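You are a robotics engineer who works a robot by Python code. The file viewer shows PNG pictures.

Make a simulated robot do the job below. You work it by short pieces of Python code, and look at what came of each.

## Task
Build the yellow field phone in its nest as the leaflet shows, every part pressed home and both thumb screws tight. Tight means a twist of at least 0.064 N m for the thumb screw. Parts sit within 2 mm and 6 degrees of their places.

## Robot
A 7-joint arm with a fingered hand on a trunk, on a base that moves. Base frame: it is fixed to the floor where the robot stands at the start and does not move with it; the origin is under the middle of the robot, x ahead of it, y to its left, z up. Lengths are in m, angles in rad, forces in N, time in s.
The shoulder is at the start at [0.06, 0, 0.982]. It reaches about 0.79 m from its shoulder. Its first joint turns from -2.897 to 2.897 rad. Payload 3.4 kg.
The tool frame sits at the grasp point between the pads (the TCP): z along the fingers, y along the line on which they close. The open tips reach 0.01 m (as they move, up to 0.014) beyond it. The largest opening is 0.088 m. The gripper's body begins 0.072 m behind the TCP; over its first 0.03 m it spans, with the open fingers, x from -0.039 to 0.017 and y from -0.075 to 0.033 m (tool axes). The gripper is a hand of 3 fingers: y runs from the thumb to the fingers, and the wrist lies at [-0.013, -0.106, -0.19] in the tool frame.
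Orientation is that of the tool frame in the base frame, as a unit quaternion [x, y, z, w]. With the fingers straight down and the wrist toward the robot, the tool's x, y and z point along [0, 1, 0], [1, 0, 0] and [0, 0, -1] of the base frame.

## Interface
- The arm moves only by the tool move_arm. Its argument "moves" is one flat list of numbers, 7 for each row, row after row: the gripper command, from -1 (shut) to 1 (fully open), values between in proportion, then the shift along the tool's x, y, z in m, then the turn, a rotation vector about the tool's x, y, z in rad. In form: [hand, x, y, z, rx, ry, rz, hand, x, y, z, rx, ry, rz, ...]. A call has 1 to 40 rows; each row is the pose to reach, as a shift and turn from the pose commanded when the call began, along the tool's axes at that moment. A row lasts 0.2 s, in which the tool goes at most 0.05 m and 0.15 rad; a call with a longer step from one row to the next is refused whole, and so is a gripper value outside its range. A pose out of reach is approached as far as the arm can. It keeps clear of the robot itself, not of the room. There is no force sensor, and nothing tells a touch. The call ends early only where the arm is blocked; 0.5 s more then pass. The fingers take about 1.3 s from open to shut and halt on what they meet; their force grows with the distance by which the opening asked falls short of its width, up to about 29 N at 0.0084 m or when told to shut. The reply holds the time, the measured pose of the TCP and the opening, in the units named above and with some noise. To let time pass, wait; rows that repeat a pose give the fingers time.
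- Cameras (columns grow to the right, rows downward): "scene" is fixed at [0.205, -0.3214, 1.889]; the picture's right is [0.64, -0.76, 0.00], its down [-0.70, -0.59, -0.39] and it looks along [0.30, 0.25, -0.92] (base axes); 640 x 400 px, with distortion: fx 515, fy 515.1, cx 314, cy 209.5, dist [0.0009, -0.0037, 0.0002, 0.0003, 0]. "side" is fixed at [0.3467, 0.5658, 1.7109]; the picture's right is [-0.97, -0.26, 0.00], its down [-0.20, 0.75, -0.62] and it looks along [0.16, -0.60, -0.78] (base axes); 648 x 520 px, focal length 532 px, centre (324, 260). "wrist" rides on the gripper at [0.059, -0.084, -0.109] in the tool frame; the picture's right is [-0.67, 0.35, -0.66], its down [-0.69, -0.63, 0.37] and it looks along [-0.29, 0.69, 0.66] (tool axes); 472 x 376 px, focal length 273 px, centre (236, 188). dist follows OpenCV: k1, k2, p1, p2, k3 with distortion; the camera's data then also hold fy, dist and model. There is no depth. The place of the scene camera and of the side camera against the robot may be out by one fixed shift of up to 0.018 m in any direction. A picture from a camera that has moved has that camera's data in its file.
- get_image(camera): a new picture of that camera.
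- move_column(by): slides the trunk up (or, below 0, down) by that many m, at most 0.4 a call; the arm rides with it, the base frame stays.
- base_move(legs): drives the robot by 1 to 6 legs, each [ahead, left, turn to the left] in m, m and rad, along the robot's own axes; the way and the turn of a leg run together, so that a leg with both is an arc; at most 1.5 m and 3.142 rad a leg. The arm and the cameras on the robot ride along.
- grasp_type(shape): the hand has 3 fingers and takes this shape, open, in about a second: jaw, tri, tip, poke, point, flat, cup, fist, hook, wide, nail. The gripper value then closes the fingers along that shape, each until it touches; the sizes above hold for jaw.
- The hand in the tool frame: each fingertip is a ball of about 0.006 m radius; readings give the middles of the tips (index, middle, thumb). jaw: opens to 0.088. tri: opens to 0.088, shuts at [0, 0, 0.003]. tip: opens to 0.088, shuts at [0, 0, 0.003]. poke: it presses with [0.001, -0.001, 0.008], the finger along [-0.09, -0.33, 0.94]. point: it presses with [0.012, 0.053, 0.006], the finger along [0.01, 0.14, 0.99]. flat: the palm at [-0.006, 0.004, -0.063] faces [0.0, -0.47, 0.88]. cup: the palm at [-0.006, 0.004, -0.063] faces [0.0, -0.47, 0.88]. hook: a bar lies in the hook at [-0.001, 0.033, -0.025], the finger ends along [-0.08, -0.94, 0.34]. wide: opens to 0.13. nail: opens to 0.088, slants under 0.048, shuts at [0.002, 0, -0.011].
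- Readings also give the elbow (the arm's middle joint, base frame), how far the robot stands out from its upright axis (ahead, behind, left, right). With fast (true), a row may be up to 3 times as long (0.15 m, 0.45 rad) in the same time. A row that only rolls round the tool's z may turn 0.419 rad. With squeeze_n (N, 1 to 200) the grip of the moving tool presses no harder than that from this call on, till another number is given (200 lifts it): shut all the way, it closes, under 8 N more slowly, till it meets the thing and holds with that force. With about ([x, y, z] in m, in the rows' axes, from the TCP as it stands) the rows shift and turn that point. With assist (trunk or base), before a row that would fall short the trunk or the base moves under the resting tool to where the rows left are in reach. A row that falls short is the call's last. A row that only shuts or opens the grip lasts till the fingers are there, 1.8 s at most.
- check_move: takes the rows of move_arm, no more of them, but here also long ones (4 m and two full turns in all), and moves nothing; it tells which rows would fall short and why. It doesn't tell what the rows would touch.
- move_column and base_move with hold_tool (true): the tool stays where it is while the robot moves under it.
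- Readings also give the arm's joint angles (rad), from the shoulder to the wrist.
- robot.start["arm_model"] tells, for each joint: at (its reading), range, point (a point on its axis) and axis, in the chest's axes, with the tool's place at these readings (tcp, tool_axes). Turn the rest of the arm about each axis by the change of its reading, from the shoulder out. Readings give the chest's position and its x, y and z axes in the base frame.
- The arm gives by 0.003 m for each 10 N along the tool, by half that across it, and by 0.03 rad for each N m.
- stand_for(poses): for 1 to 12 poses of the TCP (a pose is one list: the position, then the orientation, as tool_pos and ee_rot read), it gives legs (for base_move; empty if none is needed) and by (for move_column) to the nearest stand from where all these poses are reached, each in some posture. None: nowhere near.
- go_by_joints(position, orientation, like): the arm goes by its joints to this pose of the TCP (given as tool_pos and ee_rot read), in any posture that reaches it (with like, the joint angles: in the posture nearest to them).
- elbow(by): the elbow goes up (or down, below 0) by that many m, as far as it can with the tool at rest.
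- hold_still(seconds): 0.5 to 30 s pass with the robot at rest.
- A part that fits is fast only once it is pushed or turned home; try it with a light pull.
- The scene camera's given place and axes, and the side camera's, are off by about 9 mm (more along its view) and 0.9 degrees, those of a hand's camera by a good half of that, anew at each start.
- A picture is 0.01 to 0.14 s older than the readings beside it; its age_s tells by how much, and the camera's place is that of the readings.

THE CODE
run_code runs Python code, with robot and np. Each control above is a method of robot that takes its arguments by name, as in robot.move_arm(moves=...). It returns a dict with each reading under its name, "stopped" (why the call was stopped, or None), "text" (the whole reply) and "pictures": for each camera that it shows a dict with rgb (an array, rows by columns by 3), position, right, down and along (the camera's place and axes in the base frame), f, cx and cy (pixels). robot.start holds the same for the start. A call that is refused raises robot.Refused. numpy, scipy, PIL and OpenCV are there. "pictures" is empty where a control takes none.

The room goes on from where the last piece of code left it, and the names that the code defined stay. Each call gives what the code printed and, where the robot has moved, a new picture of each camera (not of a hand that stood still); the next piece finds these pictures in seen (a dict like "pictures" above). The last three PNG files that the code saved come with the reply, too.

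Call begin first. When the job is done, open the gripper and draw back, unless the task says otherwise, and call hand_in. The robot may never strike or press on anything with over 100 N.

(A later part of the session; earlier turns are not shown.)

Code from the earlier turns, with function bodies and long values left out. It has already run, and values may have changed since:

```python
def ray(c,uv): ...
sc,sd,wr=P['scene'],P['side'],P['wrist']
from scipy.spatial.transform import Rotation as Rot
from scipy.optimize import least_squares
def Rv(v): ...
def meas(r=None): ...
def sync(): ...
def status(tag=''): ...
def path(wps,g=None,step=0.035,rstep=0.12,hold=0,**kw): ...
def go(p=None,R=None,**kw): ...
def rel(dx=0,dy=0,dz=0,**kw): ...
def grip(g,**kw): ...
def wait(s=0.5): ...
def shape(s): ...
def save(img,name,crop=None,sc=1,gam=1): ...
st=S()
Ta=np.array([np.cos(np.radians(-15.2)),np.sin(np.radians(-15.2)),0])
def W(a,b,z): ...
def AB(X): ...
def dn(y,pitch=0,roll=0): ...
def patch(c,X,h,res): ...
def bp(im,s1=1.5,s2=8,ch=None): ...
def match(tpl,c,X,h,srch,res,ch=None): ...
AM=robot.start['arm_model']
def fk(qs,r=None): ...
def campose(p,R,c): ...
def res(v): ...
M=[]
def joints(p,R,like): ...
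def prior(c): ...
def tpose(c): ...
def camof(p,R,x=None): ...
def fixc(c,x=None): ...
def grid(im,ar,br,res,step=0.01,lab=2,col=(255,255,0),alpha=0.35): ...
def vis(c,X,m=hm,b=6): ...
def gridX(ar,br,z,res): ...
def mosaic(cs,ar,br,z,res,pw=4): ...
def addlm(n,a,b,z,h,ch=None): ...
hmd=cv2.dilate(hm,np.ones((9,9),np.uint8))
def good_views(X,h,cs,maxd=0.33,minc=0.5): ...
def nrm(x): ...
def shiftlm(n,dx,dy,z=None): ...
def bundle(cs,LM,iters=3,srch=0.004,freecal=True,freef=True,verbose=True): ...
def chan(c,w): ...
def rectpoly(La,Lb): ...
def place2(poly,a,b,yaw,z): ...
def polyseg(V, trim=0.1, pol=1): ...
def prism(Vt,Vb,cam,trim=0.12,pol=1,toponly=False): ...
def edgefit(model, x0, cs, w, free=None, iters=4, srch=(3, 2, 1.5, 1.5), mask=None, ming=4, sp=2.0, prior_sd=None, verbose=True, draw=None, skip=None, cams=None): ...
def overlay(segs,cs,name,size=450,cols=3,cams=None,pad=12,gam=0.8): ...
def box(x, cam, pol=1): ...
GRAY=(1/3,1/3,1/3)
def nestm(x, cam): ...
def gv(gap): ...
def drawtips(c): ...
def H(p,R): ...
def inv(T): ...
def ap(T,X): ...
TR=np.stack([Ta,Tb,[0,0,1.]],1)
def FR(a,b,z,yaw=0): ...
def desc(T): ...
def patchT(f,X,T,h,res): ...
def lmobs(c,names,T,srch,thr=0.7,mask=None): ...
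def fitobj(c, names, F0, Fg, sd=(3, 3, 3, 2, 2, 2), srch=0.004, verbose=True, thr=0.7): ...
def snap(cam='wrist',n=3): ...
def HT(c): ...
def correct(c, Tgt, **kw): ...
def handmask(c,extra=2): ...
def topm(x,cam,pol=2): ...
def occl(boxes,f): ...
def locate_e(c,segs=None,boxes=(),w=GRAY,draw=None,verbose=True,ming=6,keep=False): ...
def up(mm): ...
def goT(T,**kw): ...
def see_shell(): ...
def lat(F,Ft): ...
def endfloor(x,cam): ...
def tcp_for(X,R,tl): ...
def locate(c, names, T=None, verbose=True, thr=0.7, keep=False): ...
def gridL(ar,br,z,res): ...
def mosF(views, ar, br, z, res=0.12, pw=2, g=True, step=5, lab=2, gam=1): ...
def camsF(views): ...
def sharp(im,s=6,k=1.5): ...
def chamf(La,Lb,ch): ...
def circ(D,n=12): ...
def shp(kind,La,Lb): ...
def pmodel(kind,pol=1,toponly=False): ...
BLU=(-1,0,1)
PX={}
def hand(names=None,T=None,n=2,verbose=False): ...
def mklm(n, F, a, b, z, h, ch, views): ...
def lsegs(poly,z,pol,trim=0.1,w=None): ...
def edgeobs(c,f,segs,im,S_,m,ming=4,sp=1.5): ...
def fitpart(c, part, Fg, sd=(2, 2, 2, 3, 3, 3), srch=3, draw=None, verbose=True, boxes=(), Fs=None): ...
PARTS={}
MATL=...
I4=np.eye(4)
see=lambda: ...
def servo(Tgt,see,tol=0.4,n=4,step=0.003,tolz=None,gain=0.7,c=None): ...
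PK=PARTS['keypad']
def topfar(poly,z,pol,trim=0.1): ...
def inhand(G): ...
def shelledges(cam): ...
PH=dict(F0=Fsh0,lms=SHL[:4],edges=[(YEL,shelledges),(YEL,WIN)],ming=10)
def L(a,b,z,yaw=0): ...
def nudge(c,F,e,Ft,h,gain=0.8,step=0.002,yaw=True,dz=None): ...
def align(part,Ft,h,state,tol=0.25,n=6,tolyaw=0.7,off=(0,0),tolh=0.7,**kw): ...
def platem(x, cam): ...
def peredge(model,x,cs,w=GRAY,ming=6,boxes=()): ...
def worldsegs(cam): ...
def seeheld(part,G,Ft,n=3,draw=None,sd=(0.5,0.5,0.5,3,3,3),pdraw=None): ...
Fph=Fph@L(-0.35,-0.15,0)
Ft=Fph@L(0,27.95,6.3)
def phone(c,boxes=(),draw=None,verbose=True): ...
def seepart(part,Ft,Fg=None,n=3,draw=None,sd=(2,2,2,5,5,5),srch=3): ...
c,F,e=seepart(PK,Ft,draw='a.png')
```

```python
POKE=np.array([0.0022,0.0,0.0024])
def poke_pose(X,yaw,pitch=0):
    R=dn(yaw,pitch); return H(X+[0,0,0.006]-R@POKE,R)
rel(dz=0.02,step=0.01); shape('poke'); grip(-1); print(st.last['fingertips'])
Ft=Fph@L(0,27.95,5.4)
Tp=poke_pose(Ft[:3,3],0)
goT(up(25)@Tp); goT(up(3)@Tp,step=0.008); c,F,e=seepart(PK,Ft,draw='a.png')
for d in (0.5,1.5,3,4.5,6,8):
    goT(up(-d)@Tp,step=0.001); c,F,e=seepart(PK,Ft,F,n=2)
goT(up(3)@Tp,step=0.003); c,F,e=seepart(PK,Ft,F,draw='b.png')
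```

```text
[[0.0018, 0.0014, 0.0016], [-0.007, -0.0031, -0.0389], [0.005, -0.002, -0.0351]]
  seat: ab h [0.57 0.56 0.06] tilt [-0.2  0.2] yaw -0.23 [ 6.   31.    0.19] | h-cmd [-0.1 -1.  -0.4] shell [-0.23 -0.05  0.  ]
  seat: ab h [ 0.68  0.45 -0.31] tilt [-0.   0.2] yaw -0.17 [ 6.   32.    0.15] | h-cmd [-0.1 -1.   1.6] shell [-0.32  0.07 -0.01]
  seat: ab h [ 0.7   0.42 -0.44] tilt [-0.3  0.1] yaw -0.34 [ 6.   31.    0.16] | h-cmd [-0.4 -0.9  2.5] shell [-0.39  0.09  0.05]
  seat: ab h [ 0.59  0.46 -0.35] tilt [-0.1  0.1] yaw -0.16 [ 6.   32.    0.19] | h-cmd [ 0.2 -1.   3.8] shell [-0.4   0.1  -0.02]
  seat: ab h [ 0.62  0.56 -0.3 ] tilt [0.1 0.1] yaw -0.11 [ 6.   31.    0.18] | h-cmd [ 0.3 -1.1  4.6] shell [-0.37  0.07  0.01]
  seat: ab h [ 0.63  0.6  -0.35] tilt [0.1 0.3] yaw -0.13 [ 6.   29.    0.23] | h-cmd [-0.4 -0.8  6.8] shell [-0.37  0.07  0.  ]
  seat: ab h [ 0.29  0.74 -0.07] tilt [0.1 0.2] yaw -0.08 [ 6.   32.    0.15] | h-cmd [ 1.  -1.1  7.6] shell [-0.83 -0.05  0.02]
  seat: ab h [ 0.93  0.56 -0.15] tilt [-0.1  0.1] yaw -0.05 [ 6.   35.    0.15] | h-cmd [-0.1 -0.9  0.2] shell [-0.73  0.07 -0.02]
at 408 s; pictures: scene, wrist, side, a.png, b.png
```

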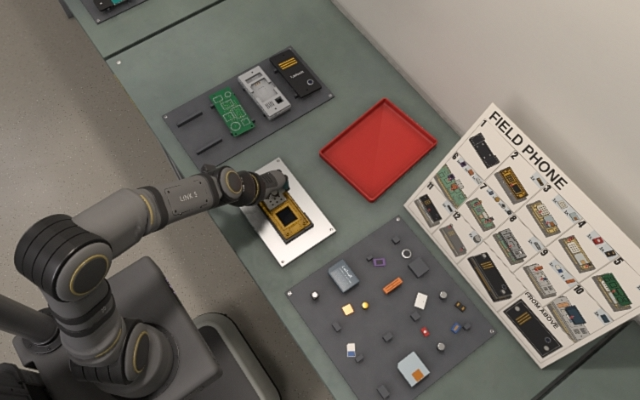

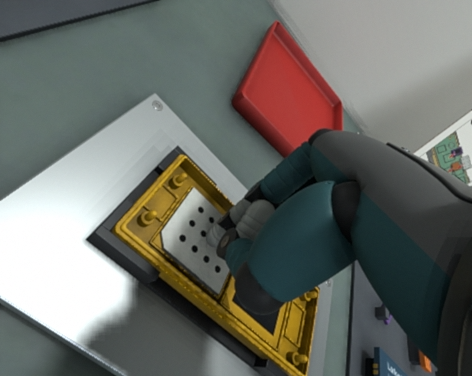

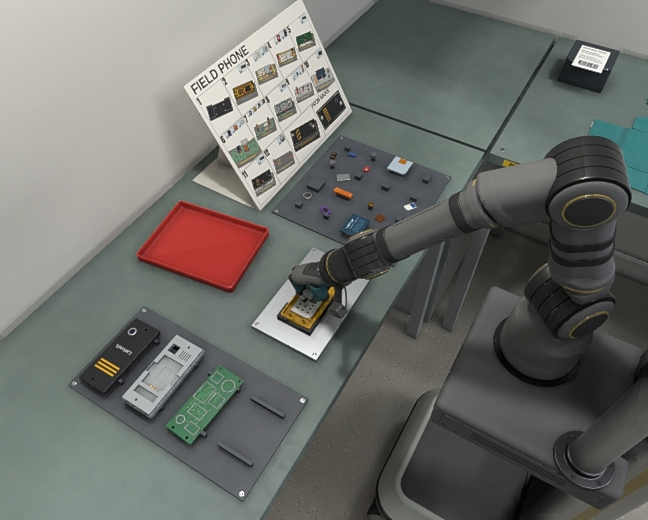

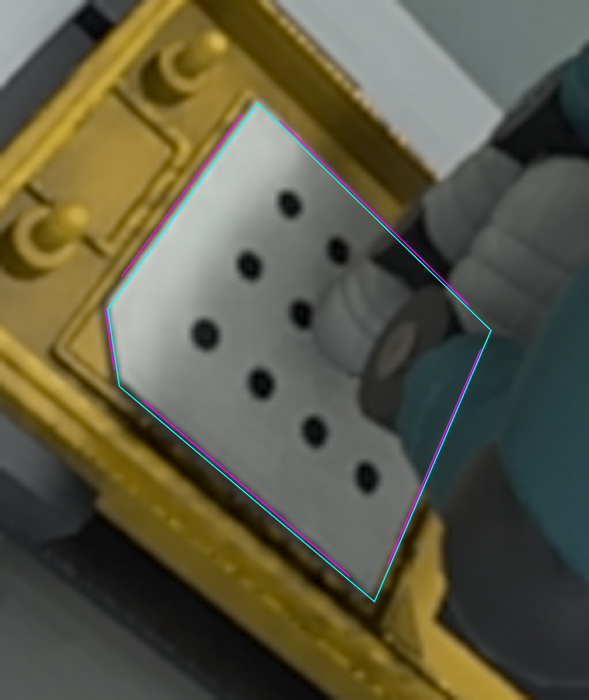

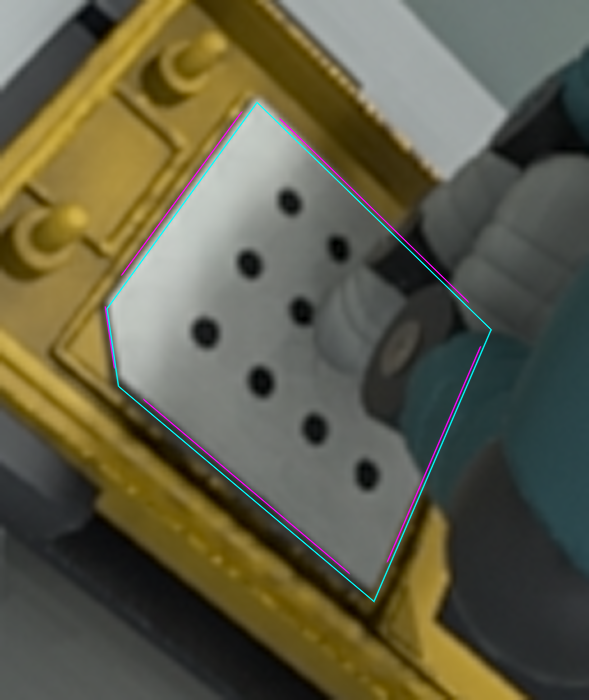

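```python
lib15=r'''
def shiftat(c0,c1,X,h=0.004,srch=0.003,ch=None):
    # how far the surface patch at X moved between two shots (mm along a,b), using each shot's own hand pose
    t=bp(patch(c0,X,h,0.0002),ch=ch); mx,uv,X2=match(t,c1,X,h,srch,0.0002,ch=ch)
    return (AB(X2-X)*1e3)[:2].round(2),round(mx,2)
def PL(a,b,z): return ap(Fph,np.array([a,b,z])/1e3)
'''
open('lib15.py','w').write(lib15); exec(lib15)
Tq=up(1.3)@Tp
goT(up(-1.2)@Tq,step=0.001); D=[]
for da,db in ((0,0),(2.5,0),(-2.5,0),(0,0),(0,2.5),(0,-2.5),(0,0)):
    go((up(-1.2)@Tq)[:3,3]+W(da/1e3,db/1e3,0),step=0.001); wait(0.5); c=snap(n=3); phone(c,boxes=[(Ft,42,46,-3,0)],verbose=False); D.append(c)
    print((da,db),'h-cmd',(AB(c['P']-c['cp'])*1e3).round(1),'keypad',shiftat(D[0],c,PL(0.8,39,5.5),0.004),shiftat(D[0],c,PL(-10,39,5.5),0.004),'shell',shiftat(D[0],c,PL(-15,60.5,7),0.005,ch=0),shiftat(D[0],c,PL(15,60.5,7),0.005,ch=0))
goT(up(15)@Tq,step=0.004)
```

```text
(0, 0) h-cmd [-0.1 -1.   1.3] keypad (array([0.  , 0.01]), 0.97) (array([-0.  ,  0.02]), 0.97) shell (array([0.  , 0.02]), 0.96) (array([-0.01,  0.05]), 0.92)
(2.5, 0) h-cmd [-1.  -0.6  1.3] keypad (array([0.11, 0.06]), 0.96) (array([0.12, 0.08]), 0.96) shell (array([0.08, 0.06]), 0.93) (array([0.04, 0.11]), 0.9)
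(-2.5, 0) h-cmd [-0.  -0.6  1.6] keypad (array([-1.05, -0.07]), 0.96) (array([-1.08, -0.06]), 0.96) shell (array([-0.47,  0.06]), 0.91) (array([-0.44,  0.14]), 0.9)
(0, 0) h-cmd [-1.1 -0.5  0.6] keypad (array([-0.54,  0.15]), 0.96) (array([-0.54,  0.21]), 0.97) shell (array([-0.53,  0.13]), 0.91) (array([-0.48,  0.08]), 0.9)
(0, 2.5) h-cmd [-0.8 -1.5  1.5] keypad (array([0.05, 0.44]), 0.96) (array([0.04, 0.44]), 0.96) shell (array([0.08, 0.21]), 0.9) (array([0.02, 0.27]), 0.86)
(0, -2.5) h-cmd [-0.5 -0.8  0. ] keypad (array([-1.29, -0.99]), 0.97) (array([-1.31, -1.01]), 0.98) shell (array([-0.63, -0.6 ]), 0.93) (array([-0.67, -0.58]), 0.91)
(0, 0) h-cmd [-0.6 -1.4  0.8] keypad (array([-0.39, -0.75]), 0.97) (array([-0.39, -0.73]), 0.97) shell (array([-0.37, -0.34]), 0.93) (array([-0.41, -0.33]), 0.92)
at 422 s; pictures: scene, wrist, side
```

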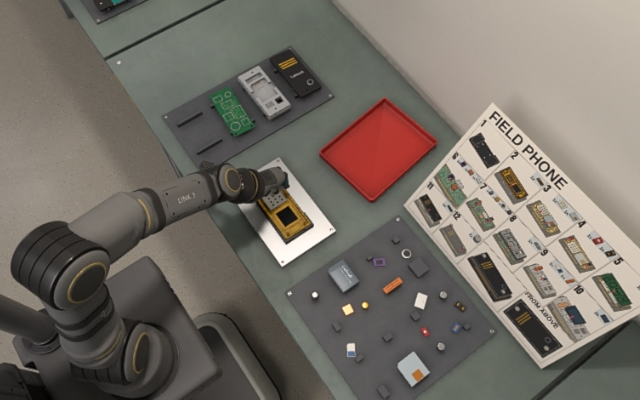

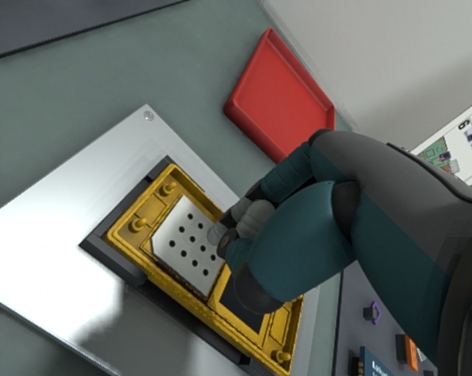

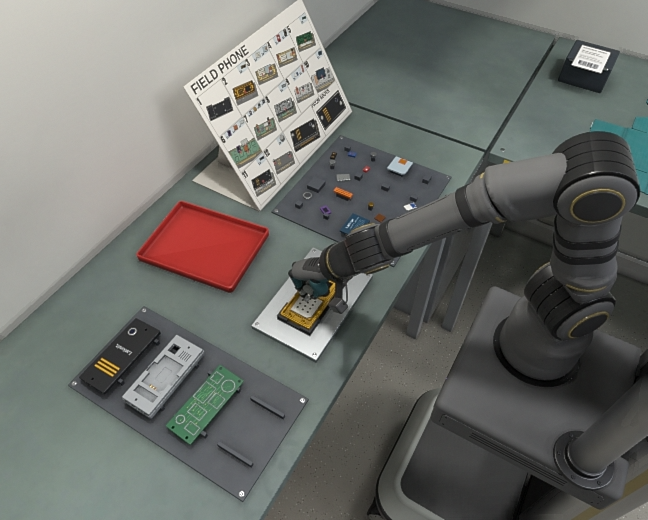

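```python
RNG=np.array(AM['range'])
def ik(p,R,q0,r=None,w=0.01):
    def res(q):
        a,B=fk(q,r); return np.r_[(a-p)*10,Rot.from_matrix(R.T@B).as_rotvec()*2,w*(q-q0)]
    o=least_squares(res,np.clip(q0,RNG[:,0]+0.06,RNG[:,1]-0.06),bounds=(RNG[:,0]+0.05,RNG[:,1]-0.05),max_nfev=60)
    return o.x,np.linalg.norm(o.fun[:6])
print(st.last['chest position'])
cands=[]
for uv in [(314,210),(250,300),(314,330),(200,250)]:
  o_,d=ray(sc,uv)
  for s_ in (0.30,):
    p=o_+d*s_
    for sg in (1,-1):
      for ang in range(0,360,30):
        xx=sg*d; e1=np.cross(xx,[1,0,0.]); e1/=np.linalg.norm(e1); e2=np.cross(xx,e1)
        zz=np.cos(np.radians(ang))*e1+np.sin(np.radians(ang))*e2; R=np.stack([xx,np.cross(zz,xx),zz],1)
        wr_=p+R@[-0.013,-0.106,-0.19]
        dist=np.linalg.norm(wr_-(np.array(st.last['chest position'])+0.06*Ta))
        if dist<0.555:
            q_,e_=ik(p,R,np.array([0.3,0.0,0,1.0,0,0,0.]))
            if e_<0.01: cands.append((uv,p,R,q_)); print(uv,sg,ang,p.round(2),'z',zz.round(2),'wrist',wr_.round(2),round(dist,3),q_.round(2))
```

```text
[0.0326, 0.0229, 1.022]
at 422 s; pictures: none, as the robot has not moved
```

```python
def zread(): 
    c=snap(n=1); return prior(c)[0][2],c
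def touch(p,R,z0,z1,step=0.0012,thr=0.0016):
    go(np.r_[p[:2],z0],R,step=0.006); z=z0
    while z>z1:
        z-=step; r=go(np.r_[p[:2],z],R)
        if r['tool_pos'][2]-z>thr:
            wait(0.5); c=snap(n=1); locate_e(c,boxes=[(Fph,62,140,0,10)],verbose=False)
            if c['P'][2]-z>0.0009: return c
    return None
go(W(0.47,0.17,0.92),dn(0)); shape('nail'); grip(gv(0.010))
print(st.last['fingertips'])
res_=[]
for d in (0,3,6,9,13,18):
    # index ball centre is about 11 mm from the TCP; d = plate edge outward of the ball centre
    p=W(0.412-0.011-d/1e3,0.16,0)
    go(np.r_[p[:2],0.866],dn(0),step=0.01)
    c=touch(p,dn(0),0.861,0.849)
    if c is None: print(d,'no touch')
    else:
        E_=ap(inv(HT(c)),W(0.412,0.16,0.8613))*1e3; print(d,'edge in tool y,z',E_[1:].round(1),(c['tips'][0]*1e3).round(1))
    go(np.r_[p[:2],0.866],step=0.006)
```

```text
[[0.0021, 0.0112, -0.0099], [-0.0069, -0.003, -0.04], [0.0021, -0.0109, -0.012]]
0 edge in tool y,z [10.3 -4.5] [  2.2  10.2 -10.5]
3 edge in tool y,z [13.1 -4.8] [  2.1  11.5 -10.8]
6 edge in tool y,z [17.2 -6.8] [  2.8  10.  -10.7]
9 edge in tool y,z [18.9 -7.1] [  2.4  10.4 -11.6]
13 edge in tool y,z [19.4 -6.9] [ 1.7 10.7 -9.3]
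18 edge in tool y,z [23.1  2.9] [  3.1  12.2 -10. ]
at 464 s; pictures: scene, wrist, side
```

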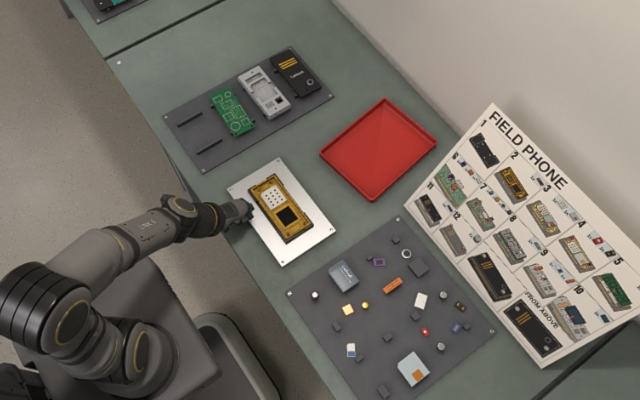

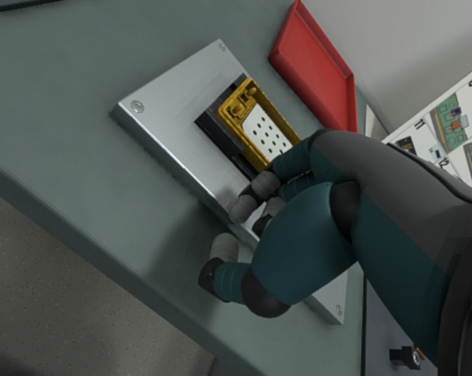

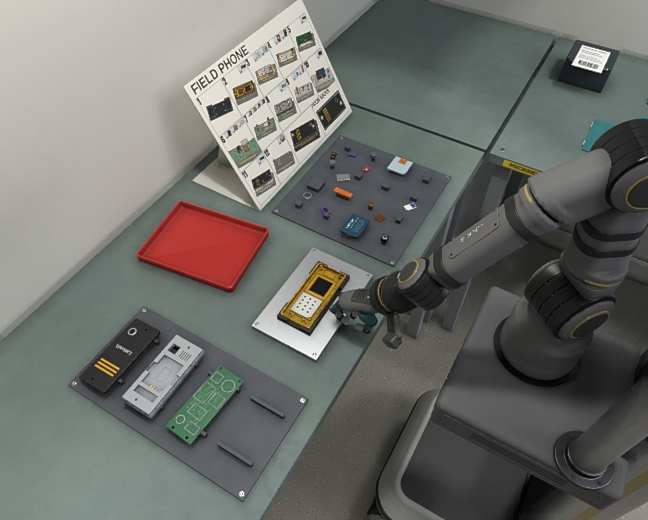

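```python
status(); print(st.last['joint angles'])
go(W(0.44,0.16,0.90),step=0.015); wait(0.5); status()
go(W(0.48,0.16,0.92),dn(45)); grip(gv(0.044)); go(W(0.48,0.167,0.90),dn(90,0.9)); wait(0.5); status(); print(st.last['joint angles'])
c,F,e=seepart(PK,Ft,draw='a.png')
```

```text
t 464.0 p [0.4175 0.0551 0.8707] ypr [-15.11  -0.07  -0.09] err mm [5.9 1.1 4.7] rot mrad [ 1. -2. -1.] gap 0.0107 stop None
[-0.885, -0.089, -0.346, 2.562, -1.325, 0.349, 1.738]
 t 466.1 p [0.4724 0.0403 0.9051] ypr [-15.11  -0.23  -0.11] err mm [5.8 1.3 5.1] rot mrad [ 4. -2. -1.] gap 0.0107 stop None
 t 471.4 p [0.5139 0.0355 0.9022] ypr [74.48  0.42  0.29] err mm [6.9 0.2 2.2] rot mrad [8. 5. 6.] gap 0.044 stop None
[-0.356, 0.461, -0.344, 1.747, 0.916, 1.136, -2.002]
  seat: ab h [ 0.56  0.32 -0.51] tilt [0.4 0.1] yaw 0.19 [11.   47.    0.22] | h-cmd [6.  0.8 3.6] shell [ 0.32 -0.31 -0.19]
at 472 s; pictures: scene, wrist, side, a.png
```

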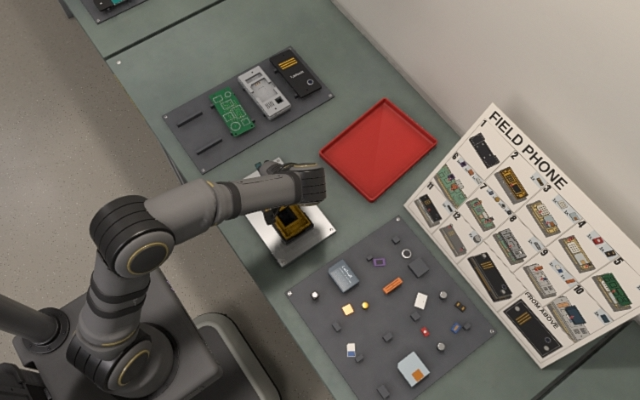

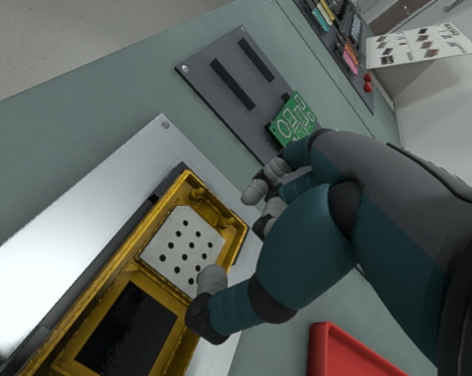

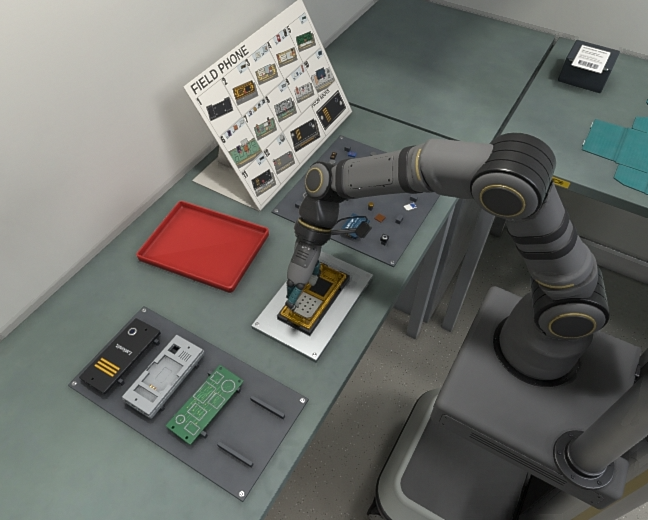

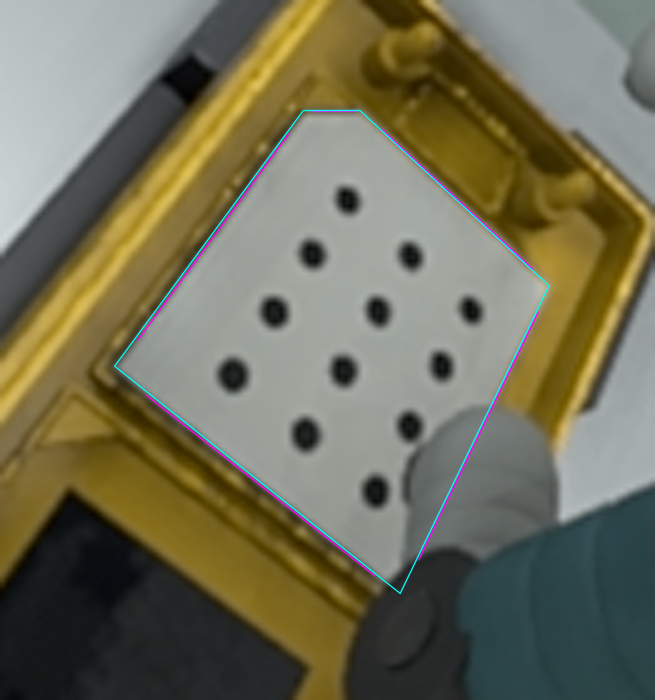

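```python
lib16=r'''
def send(rows,g,**kw):
    r=None
    for k in range(0,len(rows),40):
        ch=rows[k:k+40];mv=[]
        for j,(q,Q) in enumerate(ch):
            gg=g[k+j] if hasattr(g,'__len__') else g
            mv+= [float(gg)]+list(map(float,st.R.T@(q-st.p)))+list(map(float,Rot.from_matrix(st.R.T@Q).as_rotvec()))
        t=robot.check_move(moves=mv)['text']
        if not t.startswith('every'): raise RuntimeError(t.split('\n')[0])
        r=robot.move_arm(moves=mv,**kw); st.last=r; st.g=gg
        if r['stopped']:
            print(r['text']); sync(); raise RuntimeError('STOPPED '+str(r['stopped']))
        st.p,st.R=ch[-1][0].copy(),ch[-1][1].copy()
        extra=[l for l in r['text'].split('\n') if l.split(':')[0] not in KEYS]
        if extra: print('NOTE',extra)
    return r
def resync(n=6,amp=0.004):
    # in free air: average the readings over a few small moves to find the commanded pose
    p0=st.p.copy(); dp=[];dr=[]
    for i in range(n):
        d=np.array([[1,0,1],[-1,0,1],[0,1,0],[0,-1,0],[0,0,1],[0,0,0]][i%6])*amp
        go(p0+d); wait(0.5); c=snap(n=1); p,R=prior(c); dp.append(p-st.p); dr.append(Rot.from_matrix(R@st.R.T).as_rotvec())
    st.p=st.p+np.mean(dp,0); st.R=Rv(np.mean(dr,0))@st.R; print('resync',(np.mean(dp,0)*1e3).round(2),(np.mean(dr,0)*1e3).round(1))
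'''
KEYS=set(st.last.keys())
open('lib16.py','w').write(lib16); exec(lib16)
sync(); resync()
Fph=c['Fph'] if False else Fph
Tg=H(F[:3,3]+[0,0,0.0006-0.0013-0.00325],dn(90-0.33,0.9))
goT(up(8)@Tg,step=0.006); c,F,e=seepart(PK,Ft)
for h in (3,1.5,0):
    goT(up(h)@Tg,step=0.0015); c,F,e=seepart(PK,Ft); print(h,c['tips'][[0,2]]*1e3)
    if c['P'][2]-c['cp'][2]>0.001: break
```

```text
NOTE ["joints allow a turn about the tool's z of: [1.047, -2.094]"]
NOTE ["joints allow a turn about the tool's z of: [1.047, -2.094]"]
NOTE ["joints allow a turn about the tool's z of: [1.047, -2.094]"]
NOTE ["joints allow a turn about the tool's z of: [1.047, -2.094]"]
NOTE ["joints allow a turn about the tool's z of: [1.047, -2.094]"]
NOTE ["joints allow a turn about the tool's z of: [1.047, -2.094]"]
resync [-0.87 -0.01  2.09] [-0.3 -0.4 -0.1]
NOTE ["joints allow a turn about the tool's z of: [1.222, -2.269]"]
  seat: ab h [ 0.75  0.4  -0.4 ] tilt [ 0.1 -0.2] yaw 0.12 [10.   42.    0.16] | h-cmd [ 0.8 -0.6 -0.1] shell [ 0.19 -0.4  -0.14]
NOTE ["joints allow a turn about the tool's z of: [1.222, -2.269]"]
  seat: ab h [ 0.73  0.29 -0.2 ] tilt [ 0.  -0.1] yaw 0.09 [10.   34.    0.15] | h-cmd [ 0.1 -0.7  0.1] shell [ 0.14 -0.44 -0.12]
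3 [[  0.5  28.3 -10.9]
 [  0.2 -28.8 -11.2]]
NOTE ["joints allow a turn about the tool's z of: [1.222, -2.269]"]
  seat: ab h [ 0.79  0.35 -0.27] tilt [ 0.1 -0.2] yaw 0.07 [10.   34.    0.15] | h-cmd [ 0.8 -0.9  0.2] shell [ 0.15 -0.58 -0.1 ]
1.5 [[  0.5  28.3 -10.9]
 [  0.2 -28.8 -11.2]]
NOTE ["joints allow a turn about the tool's z of: [1.222, -2.269]"]
  seat: ab h [ 0.92  0.53 -0.48] tilt [ 0.3 -0.2] yaw 0.17 [ 8.   33.    0.11] | h-cmd [ 0.4 -0.4  0.4] shell [ 0.13 -0.5  -0.07]
0 [[  0.5  28.3 -10.9]
 [  0.2 -28.8 -11.2]]
at 485 s; pictures: scene, wrist, side
```

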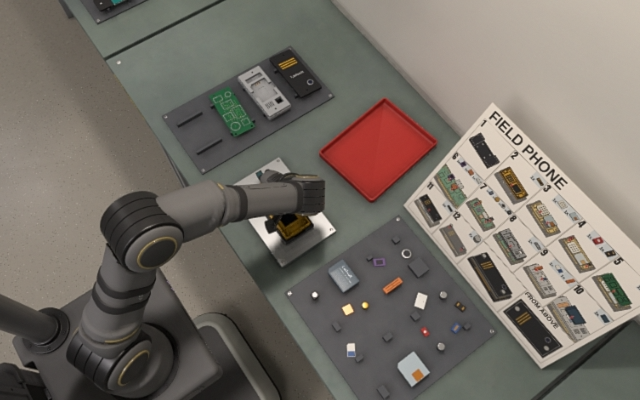

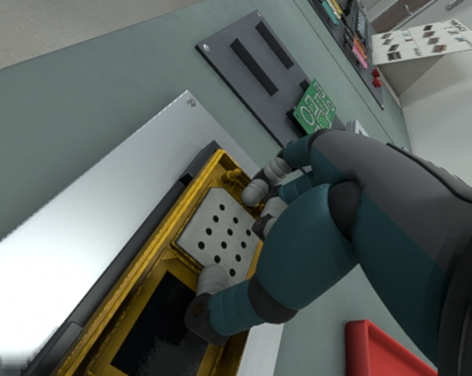

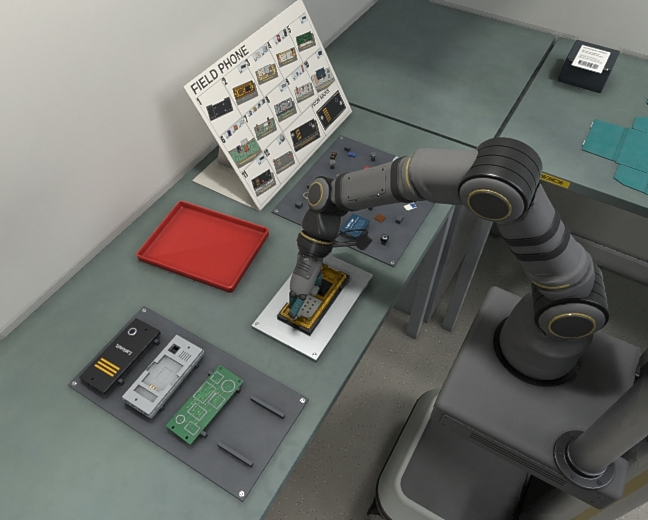

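```python
KEYS.add("joints allow a turn about the tool's z of")
goT(up(-1.0)@Tg,step=0.0015); c,F,e=seepart(PK,Ft)
grip(-1,squeeze_n=3); c0,F,e=seepart(PK,Ft); print(st.last['finger_gap'],c0['tips'][[0,2]]*1e3)
for dz in (1.5,1.5):
    rel(dz=dz/1e3,step=0.001); c,F,e=seepart(PK,Ft,F,draw='a.png'); print(st.last['finger_gap'],'shell shift',shiftat(c0,c,PL(-15,60.5,7),0.005,ch=0),shiftat(c0,c,PL(-16.6,-6.3,2.5),0.004,ch=0))
```

```text
seat: ab h [ 0.82  0.4  -0.29] tilt [ 0.3 -0.1] yaw 0.18 [ 8.   35.    0.16] | h-cmd [ 0.3 -0.8  1. ] shell [ 0.12 -0.22 -0.03]
  seat: ab h [ 0.75  0.39 -0.35] tilt [ 0.3 -0.1] yaw 0.11 [10.   36.    0.26] | h-cmd [ 0.4 -0.9  0.8] shell [-0.03  0.05 -0.1 ]
0.0412 [[  0.1  27.  -11.4]
 [  0.2 -27.5 -11.2]]
  seat: ab h [0.72 0.28 0.05] tilt [ 1.  -0.2] yaw 0.04 [10.   28.    0.31] | h-cmd [ 0.3 -0.3 -0. ] shell [-0.1   0.28 -0.05]
0.0409 shell shift (array([-0.22,  0.22]), 0.94) (array([-0.07,  0.22]), 0.98)
  seat: ab h [ 0.49  0.93 -0.3 ] tilt [-0.  -0.1] yaw 0.14 [10.   25.    0.23] | h-cmd [-0.5 -0.5 -0.4] shell [-0.59  0.07 -0.08]
0.0387 shell shift (array([-0.7 , -0.04]), 0.9) (array([-0.57, -0.02]), 0.97)
at 492 s; pictures: scene, wrist, side, a.png
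```

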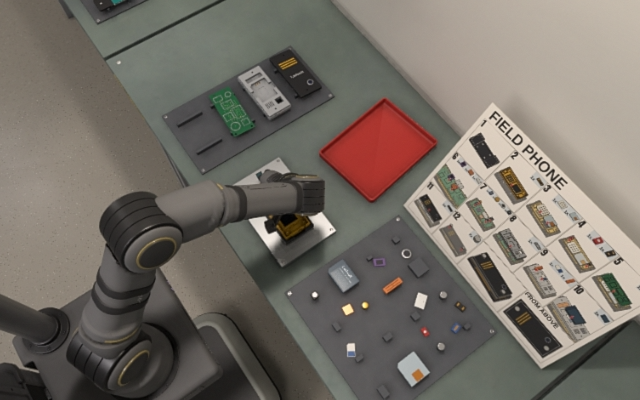

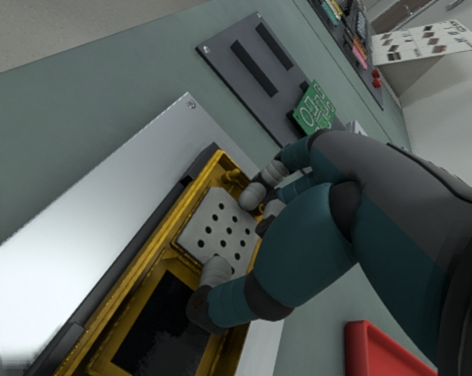

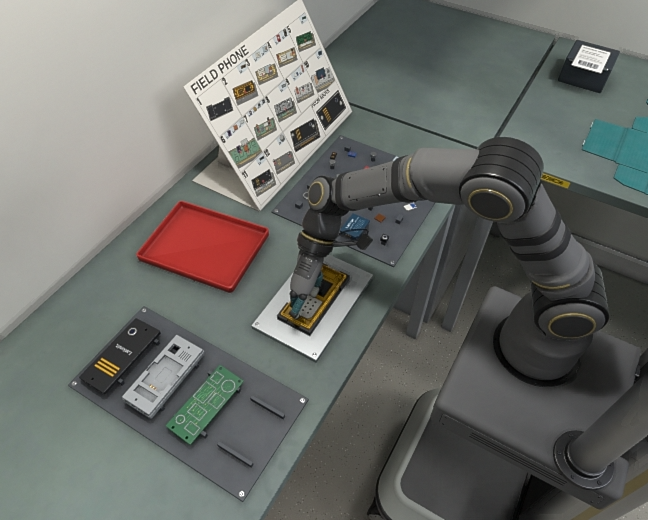

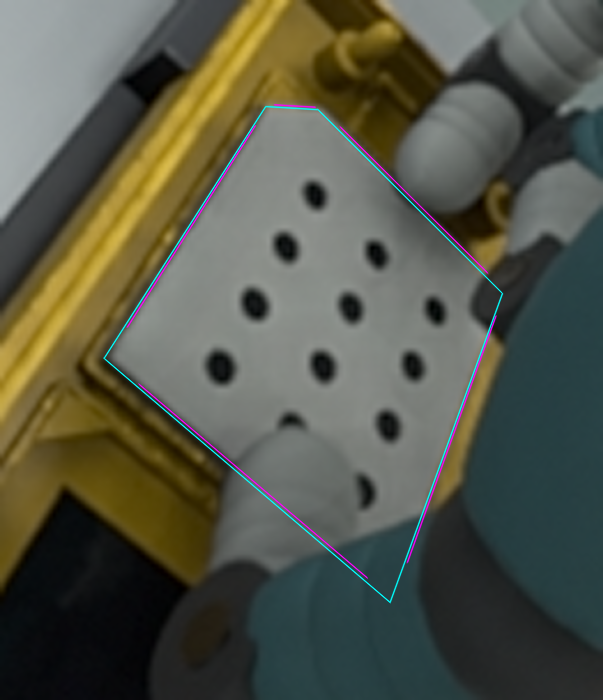

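```python
rel(dz=0.003); grip(gv(0.044),squeeze_n=200)
Tg=H(F[:3,3]+[0,0,0.0006-0.0013-0.00325],dn(90-0.33,2.4))
goT(up(3)@Tg); goT(up(-1.6)@Tg,step=0.001); c,F,e=seepart(PK,Ft)
grip(-1,squeeze_n=4); c0,F,e=seepart(PK,Ft); print(st.last['finger_gap'],c0['tips'][[0,2]]*1e3)
for dz in (1.5,1.2,1.2):
    rel(dz=dz/1e3,step=0.001); c,F,e=seepart(PK,Ft,F,draw='a.png'); print(st.last['finger_gap'],'shell shift',shiftat(c0,c,PL(-15,60.5,7),0.005,ch=0),shiftat(c0,c,PL(-16.6,-6.3,2.5),0.004,ch=0))
    if e[2]>0.9 or st.last['finger_gap']<0.038: break
```

```text
seat: ab h [ 0.52  0.85 -0.17] tilt [-0.2 -0.1] yaw 0.04 [ 9.   32.    0.23] | h-cmd [ 0.4 -1.1  1.8] shell [-0.64 -0.1   0.01]
  seat: ab h [ 0.5   1.   -0.31] tilt [ 0.1 -0.2] yaw 0.04 [ 7.   13.    0.42] | h-cmd [ 0.4 -0.7  1.5] shell [-0.66  0.09  0.02]
0.0238 [[  3.4   8.7 -11.4]
 [  0.5 -27.7 -10.8]]
  seat: ab h [ 0.37  0.96 -0.16] tilt [ 0. -0.] yaw 0.1 [ 6.   15.    0.42] | h-cmd [ 0.8 -3.1  0.5] shell [-0.64  0.12 -0.02]
0.0157 shell shift (array([0.03, 0.22]), 0.85) (array([0.02, 0.14]), 0.97)
at 500 s; pictures: scene, wrist, side, a.png
```

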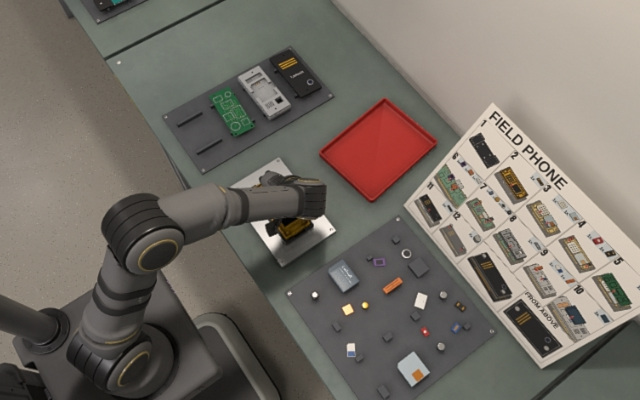

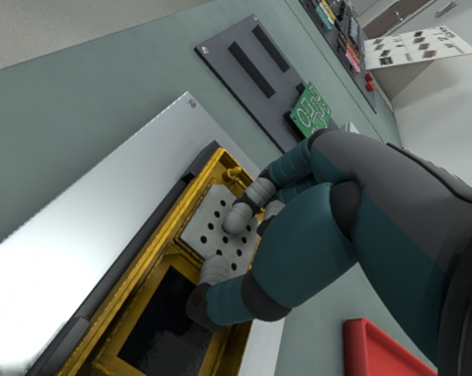

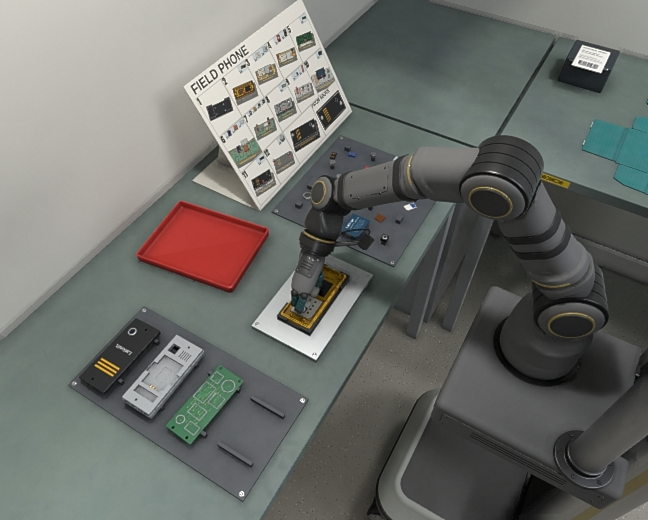

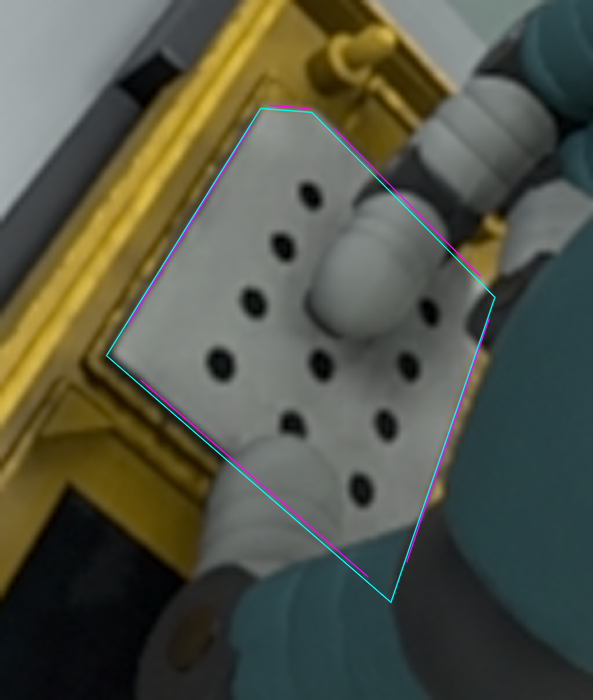

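```python
rel(dz=0.004,step=0.002); grip(gv(0.046),squeeze_n=200); rel(dz=0.04,step=0.015)
x=PX['display']; F0=FR(x[0],x[1],870.5,x[2])
gd=good_views(F0[:3,3],0.005,M); V_=[(c,F0) for c in gd]
xp,_=edgefit(lambda x,cam:topm(x,cam,-1),[0,-14.5,0,17.6,16.5,0],gd,BLU,cams=camsF(V_),mask=hmd,free=[0,1,3,4,5])
def offs(poly,x): return poly+np.array(x[:2])
PD=PARTS['display']=dict(F0=F0,size=(44,48,4.0),poly=chamf(44,48,6),edges=[(GRAY,topfar(chamf(44.22,48.06,6),0,1)),(BLU,lsegs(offs(rectpoly(xp[3],xp[4]),xp),xp[5],-1))])
for c in gd: fitpart(c,PD,F0)
MATL.remove('display') if 'display' in MATL else None
Tg=H(ap(F0,[0.0002,0,0])+[0,0,-0.0019-0.00325],dn(-90+x[2],0.9))
path([(W(0.50,0.10,0.93),dn(0)),(W(0.50,-0.15,0.93),dn(-70)),(Tg[:3,3]+[0,0,0.05],Tg[:3,:3]),(Tg[:3,3]+[0,0,0.012],Tg[:3,:3])]); print(st.last['joint angles'])
lib17=r'''
def onpart(part,n=2,draw=None,F=None,verbose=True):
    # hand pose from the part itself, which still lies at its known place
    wait(0.5); c=snap(n=n); F0=part['F0'] if F is None else F; p0,R0_=tpose(c)
    Fx=fitpart(c,part,F0,sd=(0.8,0.8,0.5,0.04,0.04,0.15),verbose=False,draw=draw)
    T=F0@inv(Fx)@H(p0,R0_); c['P'],c['Rt']=T[:3,3],T[:3,:3]
    if verbose: print('  hand',(AB(c['P'])*1000).round(2),'vs cmd',(AB(c['P']-c['cp'])*1000).round(2),'vs read',(AB(c['P']-p0)*1000).round(1),np.round(st.fq,2))
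    return c
'''
open('lib17.py','w').write(lib17); exec(lib17)
c=onpart(PD,draw='a.png')
```

```text
[  0.13 -14.42   0.    17.3   16.12   0.09] n 153 mad 0.11 inl 1.0
  part abz [ 499.64 -282.09  869.52] yaw -0.44 tilt(about b,a) -0.39 -0.53 | lm 0 edges 161 mad 0.06
  part abz [ 499.45 -281.68  870.89] yaw -0.29 tilt(about b,a) -0.35 -0.16 | lm 0 edges 120 mad 0.08
  part abz [ 499.65 -282.17  870.2 ] yaw -0.26 tilt(about b,a) -0.03 0.14 | lm 0 edges 91 mad 0.09
  part abz [ 499.66 -282.33  870.15] yaw -0.13 tilt(about b,a) -0.22 0.66 | lm 0 edges 79 mad 0.11
Traceback (most recent call last):
  File "code63", line 11, in <module>
    path([(W(0.50,0.10,0.93),dn(0)),(W(0.50,-0.15,0.93),dn(-70)),(Tg[:3,3]+[0,0,0.05],Tg[:3,:3]),(Tg[:3,3]+[0,0,0.012],Tg[:3,:3])]); print(st.last['joint angles'])
    ~~~~^^^^^^^^^^^^^^^^^^^^^^^^^^^^^^^^^^^^^^^^^^^^^^^^^^^^^^^^^^^^^^^^^^^^^^^^^^^^^^^^^^^^^^^^^^^^^^^^^^^^^^^^^^^^^^^^^^^^^^^^^^^
RuntimeError: would fall short: row 29 (row 29: the arm is stretched; short by 0.019 m and 3.403 rad; another posture of the arm reaches the last pose; with assist the robot looks for a place from which the rows are in reach)
at 505 s; pictures: scene, wrist, side
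```

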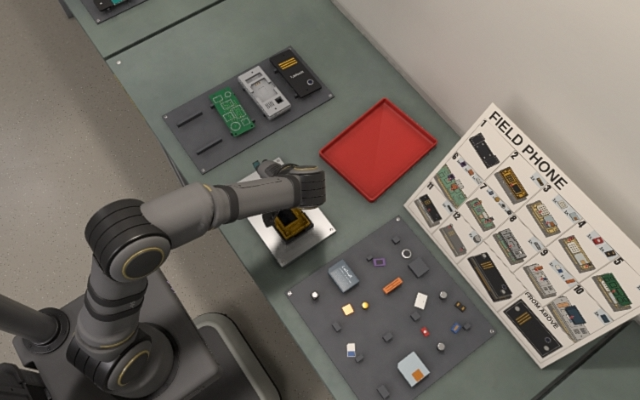

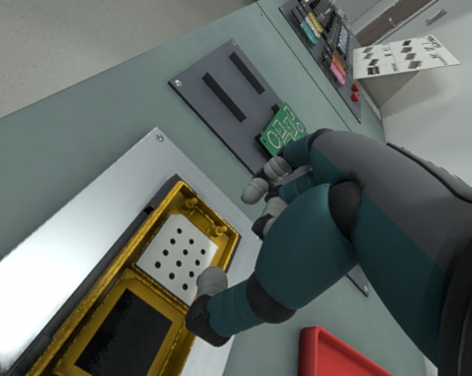

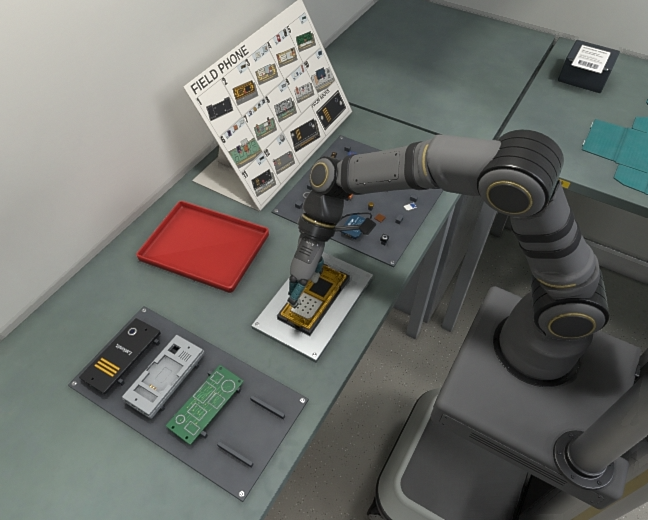

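```python
_send=send
def send(rows,g,**kw):
    r=None
    while rows:
        n=0
        while n<min(40,len(rows)) and Rot.from_matrix(st.R.T@rows[n][1]).magnitude()<2.6: n+=1
        r=_send(rows[:n],g[:n] if hasattr(g,'__len__') else g,**kw); rows=rows[n:]
        if hasattr(g,'__len__'): g=g[n:]
    return r
def onpart(part,n=2,draw=None,F=None,verbose=True):
    wait(0.5); c=snap(n=n); F0=part['F0'] if F is None else F; p0,R0_=tpose(c)
    Fx=fitpart(c,part,F0,sd=(0.8,0.8,0.5,0.04,0.04,0.15),verbose=False,draw=draw)
    T=F0@inv(Fx)@H(p0,R0_); c['P'],c['Rt']=T[:3,3],T[:3,:3]
    if verbose: print('  hand',(AB(c['P'])*1000).round(2),'vs cmd',(AB(c['P']-c['cp'])*1000).round(2),'vs read',(AB(c['P']-p0)*1000).round(1),np.round(st.fq,2))
    return c
path([(W(0.54,0.10,0.95),dn(0)),(W(0.52,-0.15,0.94),dn(-70)),(Tg[:3,3]+[0,0,0.05],Tg[:3,:3]),(Tg[:3,3]+[0,0,0.012],Tg[:3,:3])]); print(st.last['joint angles'])
c=onpart(PD,draw='a.png'); locate(c,MATL+['display'])
```

```text
[-0.281, 0.983, -1.121, 1.555, 0.4, 0.707, 0.881]
  hand [ 501.74 -282.15  875.18] vs cmd [ 1.96 -0.4  -2.17] vs read [-0.1  0.4 -0.3] [ 0.   86.    0.08]
  hand abz [ 501.96 -281.79  875.5 ] vs cmd [ 2.18 -0.04 -1.85] vs read [0.2 0.8 0. ] rot [ 0.44  0.16 -0.06] red display
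at 513 s; pictures: scene, wrist, side, a.png
```

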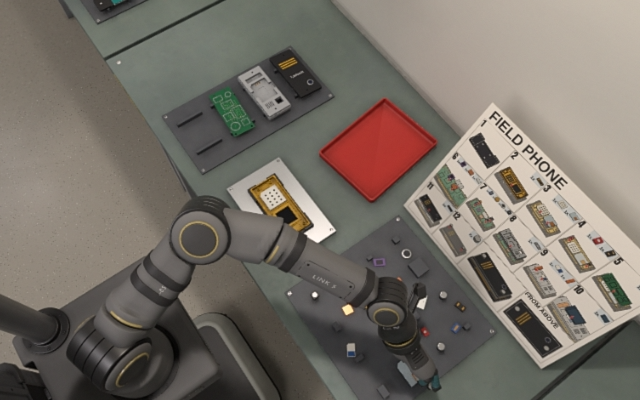

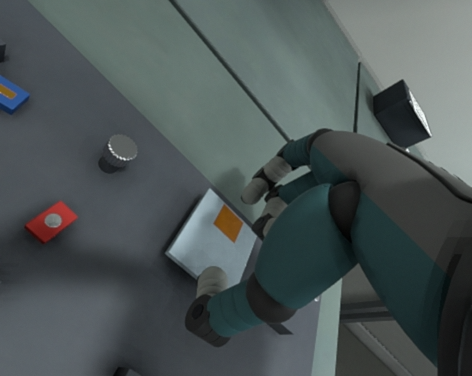

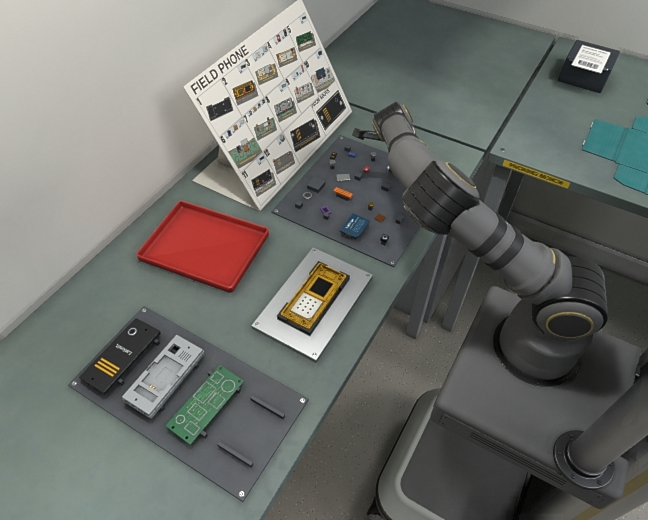

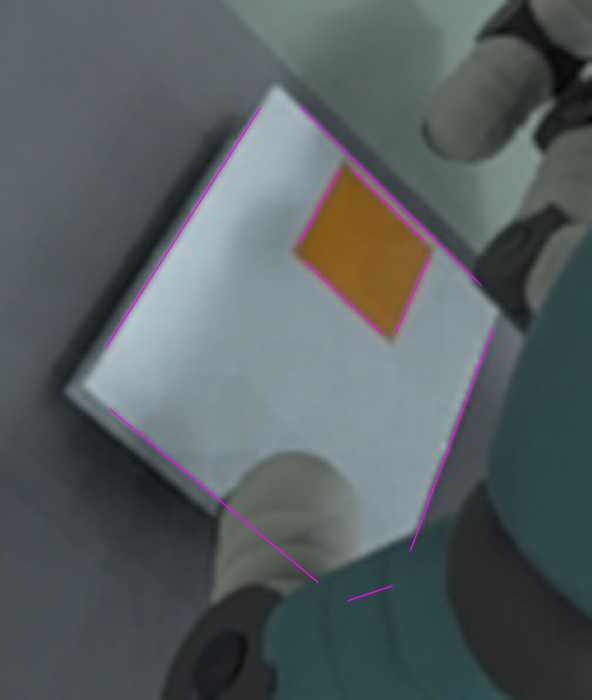

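```python
st.R=Rv(TR@np.array([0.005,0.001,0.0025]))@st.R; st.p=st.p+W(2.0,-0.1,-1.7)/1e3
st.log=[]
_send2=_send
def _send(rows,g,**kw):
    r=_send2(rows,g,**kw)
    if st.p[2]>0.905 and len(rows)>2: st.log.append((st.p.copy(),st.R.copy())+meas(r))
    return r
def recal():
    lg=st.log; pc=np.mean([l[0] for l in lg],0)
    def res(v):
        Q=Rv(v[3:]); return np.concatenate([np.r_[(pc+Q@(p-pc)+v[:3]-pm)/0.001,Rot.from_matrix(Q@R@Rm.T).as_rotvec()/0.004] for p,R,pm,Rm in lg]+[v/0.003])
    v=least_squares(res,np.zeros(6),x_scale=0.001).x; Q=Rv(v[3:]); print('recal',len(lg),(AB(v[:3])*1e3).round(2),(AB(v[3:])*1e3).round(1))
    st.p=pc+Q@(st.p-pc)+v[:3]; st.R=Q@st.R; st.log=[(pc+Q@(p-pc)+v[:3],Q@R,pm,Rm) for p,R,pm,Rm in lg]
see=lambda: onpart(PD)
goT(up(8)@Tg); c=servo(up(8)@Tg,see,0.5,tolz=1); correct(c,Tg,step=0.003); c=servo(Tg,see,0.6,tolz=0.35); print(st.last['fingertips'])
grip(-1,squeeze_n=3); wait(0.5); status(); print(st.last['fingertips'])
c=hand(['red','blue'],I4,verbose=True); F=fitpart(c,PD,F0,sd=(1,1,0.5,1,1,1)); print(inhand(inv(HT(c))@F))
rel(dz=0.012,step=0.004); c=hand(['red','blue'],I4,n=4,verbose=True); F=fitpart(c,PD,up(12)@F,draw='a.png',sd=(1,1,0.5,5,5,5)); G=inv(HT(c))@F; print(inhand(G),st.last['finger_gap'])
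```

```text
hand [ 499.64 -281.38  873.14] vs cmd [-0.14  0.37 -0.21] vs read [ 0.2  0.3 -0.4] [ 0.  88.   0.1]
  servo err [-0.14  0.37 -0.21]
  hand [ 498.97 -282.76  864.27] vs cmd [-0.95 -0.64 -1.29] vs read [ 0.  -0.3  0.2] [ 0.   84.    0.09]
  hand [ 499.8  -281.28  865.47] vs cmd [-0.68  0.14 -0.84] vs read [-0.6  0.4 -0.1] [ 0.   84.    0.09]
  servo err [0.02 0.47 0.12]
[[-0.0006, 0.029, -0.0106], [-0.0065, -0.0027, -0.0398], [0.0001, -0.0297, -0.011]]
 t 518.2 p [ 0.4098 -0.4033  0.866 ] ypr [-105.51    1.17   -0.07] err mm [ 0.6 -0.5 -0.3] rot mrad [ 3. -4.  0.] gap 0.0417 stop None
[[0.0012, 0.0271, -0.0099], [-0.0064, -0.0025, -0.0434], [0.0008, -0.0275, -0.0112]]
  hand abz [ 500.08 -281.37  865.53] vs cmd [-0.41  0.04 -0.79] vs read [-0.4  0.4 -0.2] rot [ 0.15  0.2  -0.03] red
  part abz [ 500.24 -281.64  870.51] yaw -0.20 tilt(about b,a) 0.26 -0.07 | lm 0 edges 72 mad 0.10
in hand xyz [ 0.16  0.37 -4.97] tilt about y -0.2 about x 1.1
  hand abz [ 500.34 -281.68  878.15] vs cmd [-0.15 -0.27 -0.17] vs read [-0.  0. -0.] rot [ 0.13  0.18 -0.06] red
fitpart: nothing seen
in hand xyz [-0.1   0.05 -4.35] tilt about y -0.2 about x 1.1 0.0133
at 521 s; pictures: scene, wrist, side
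```

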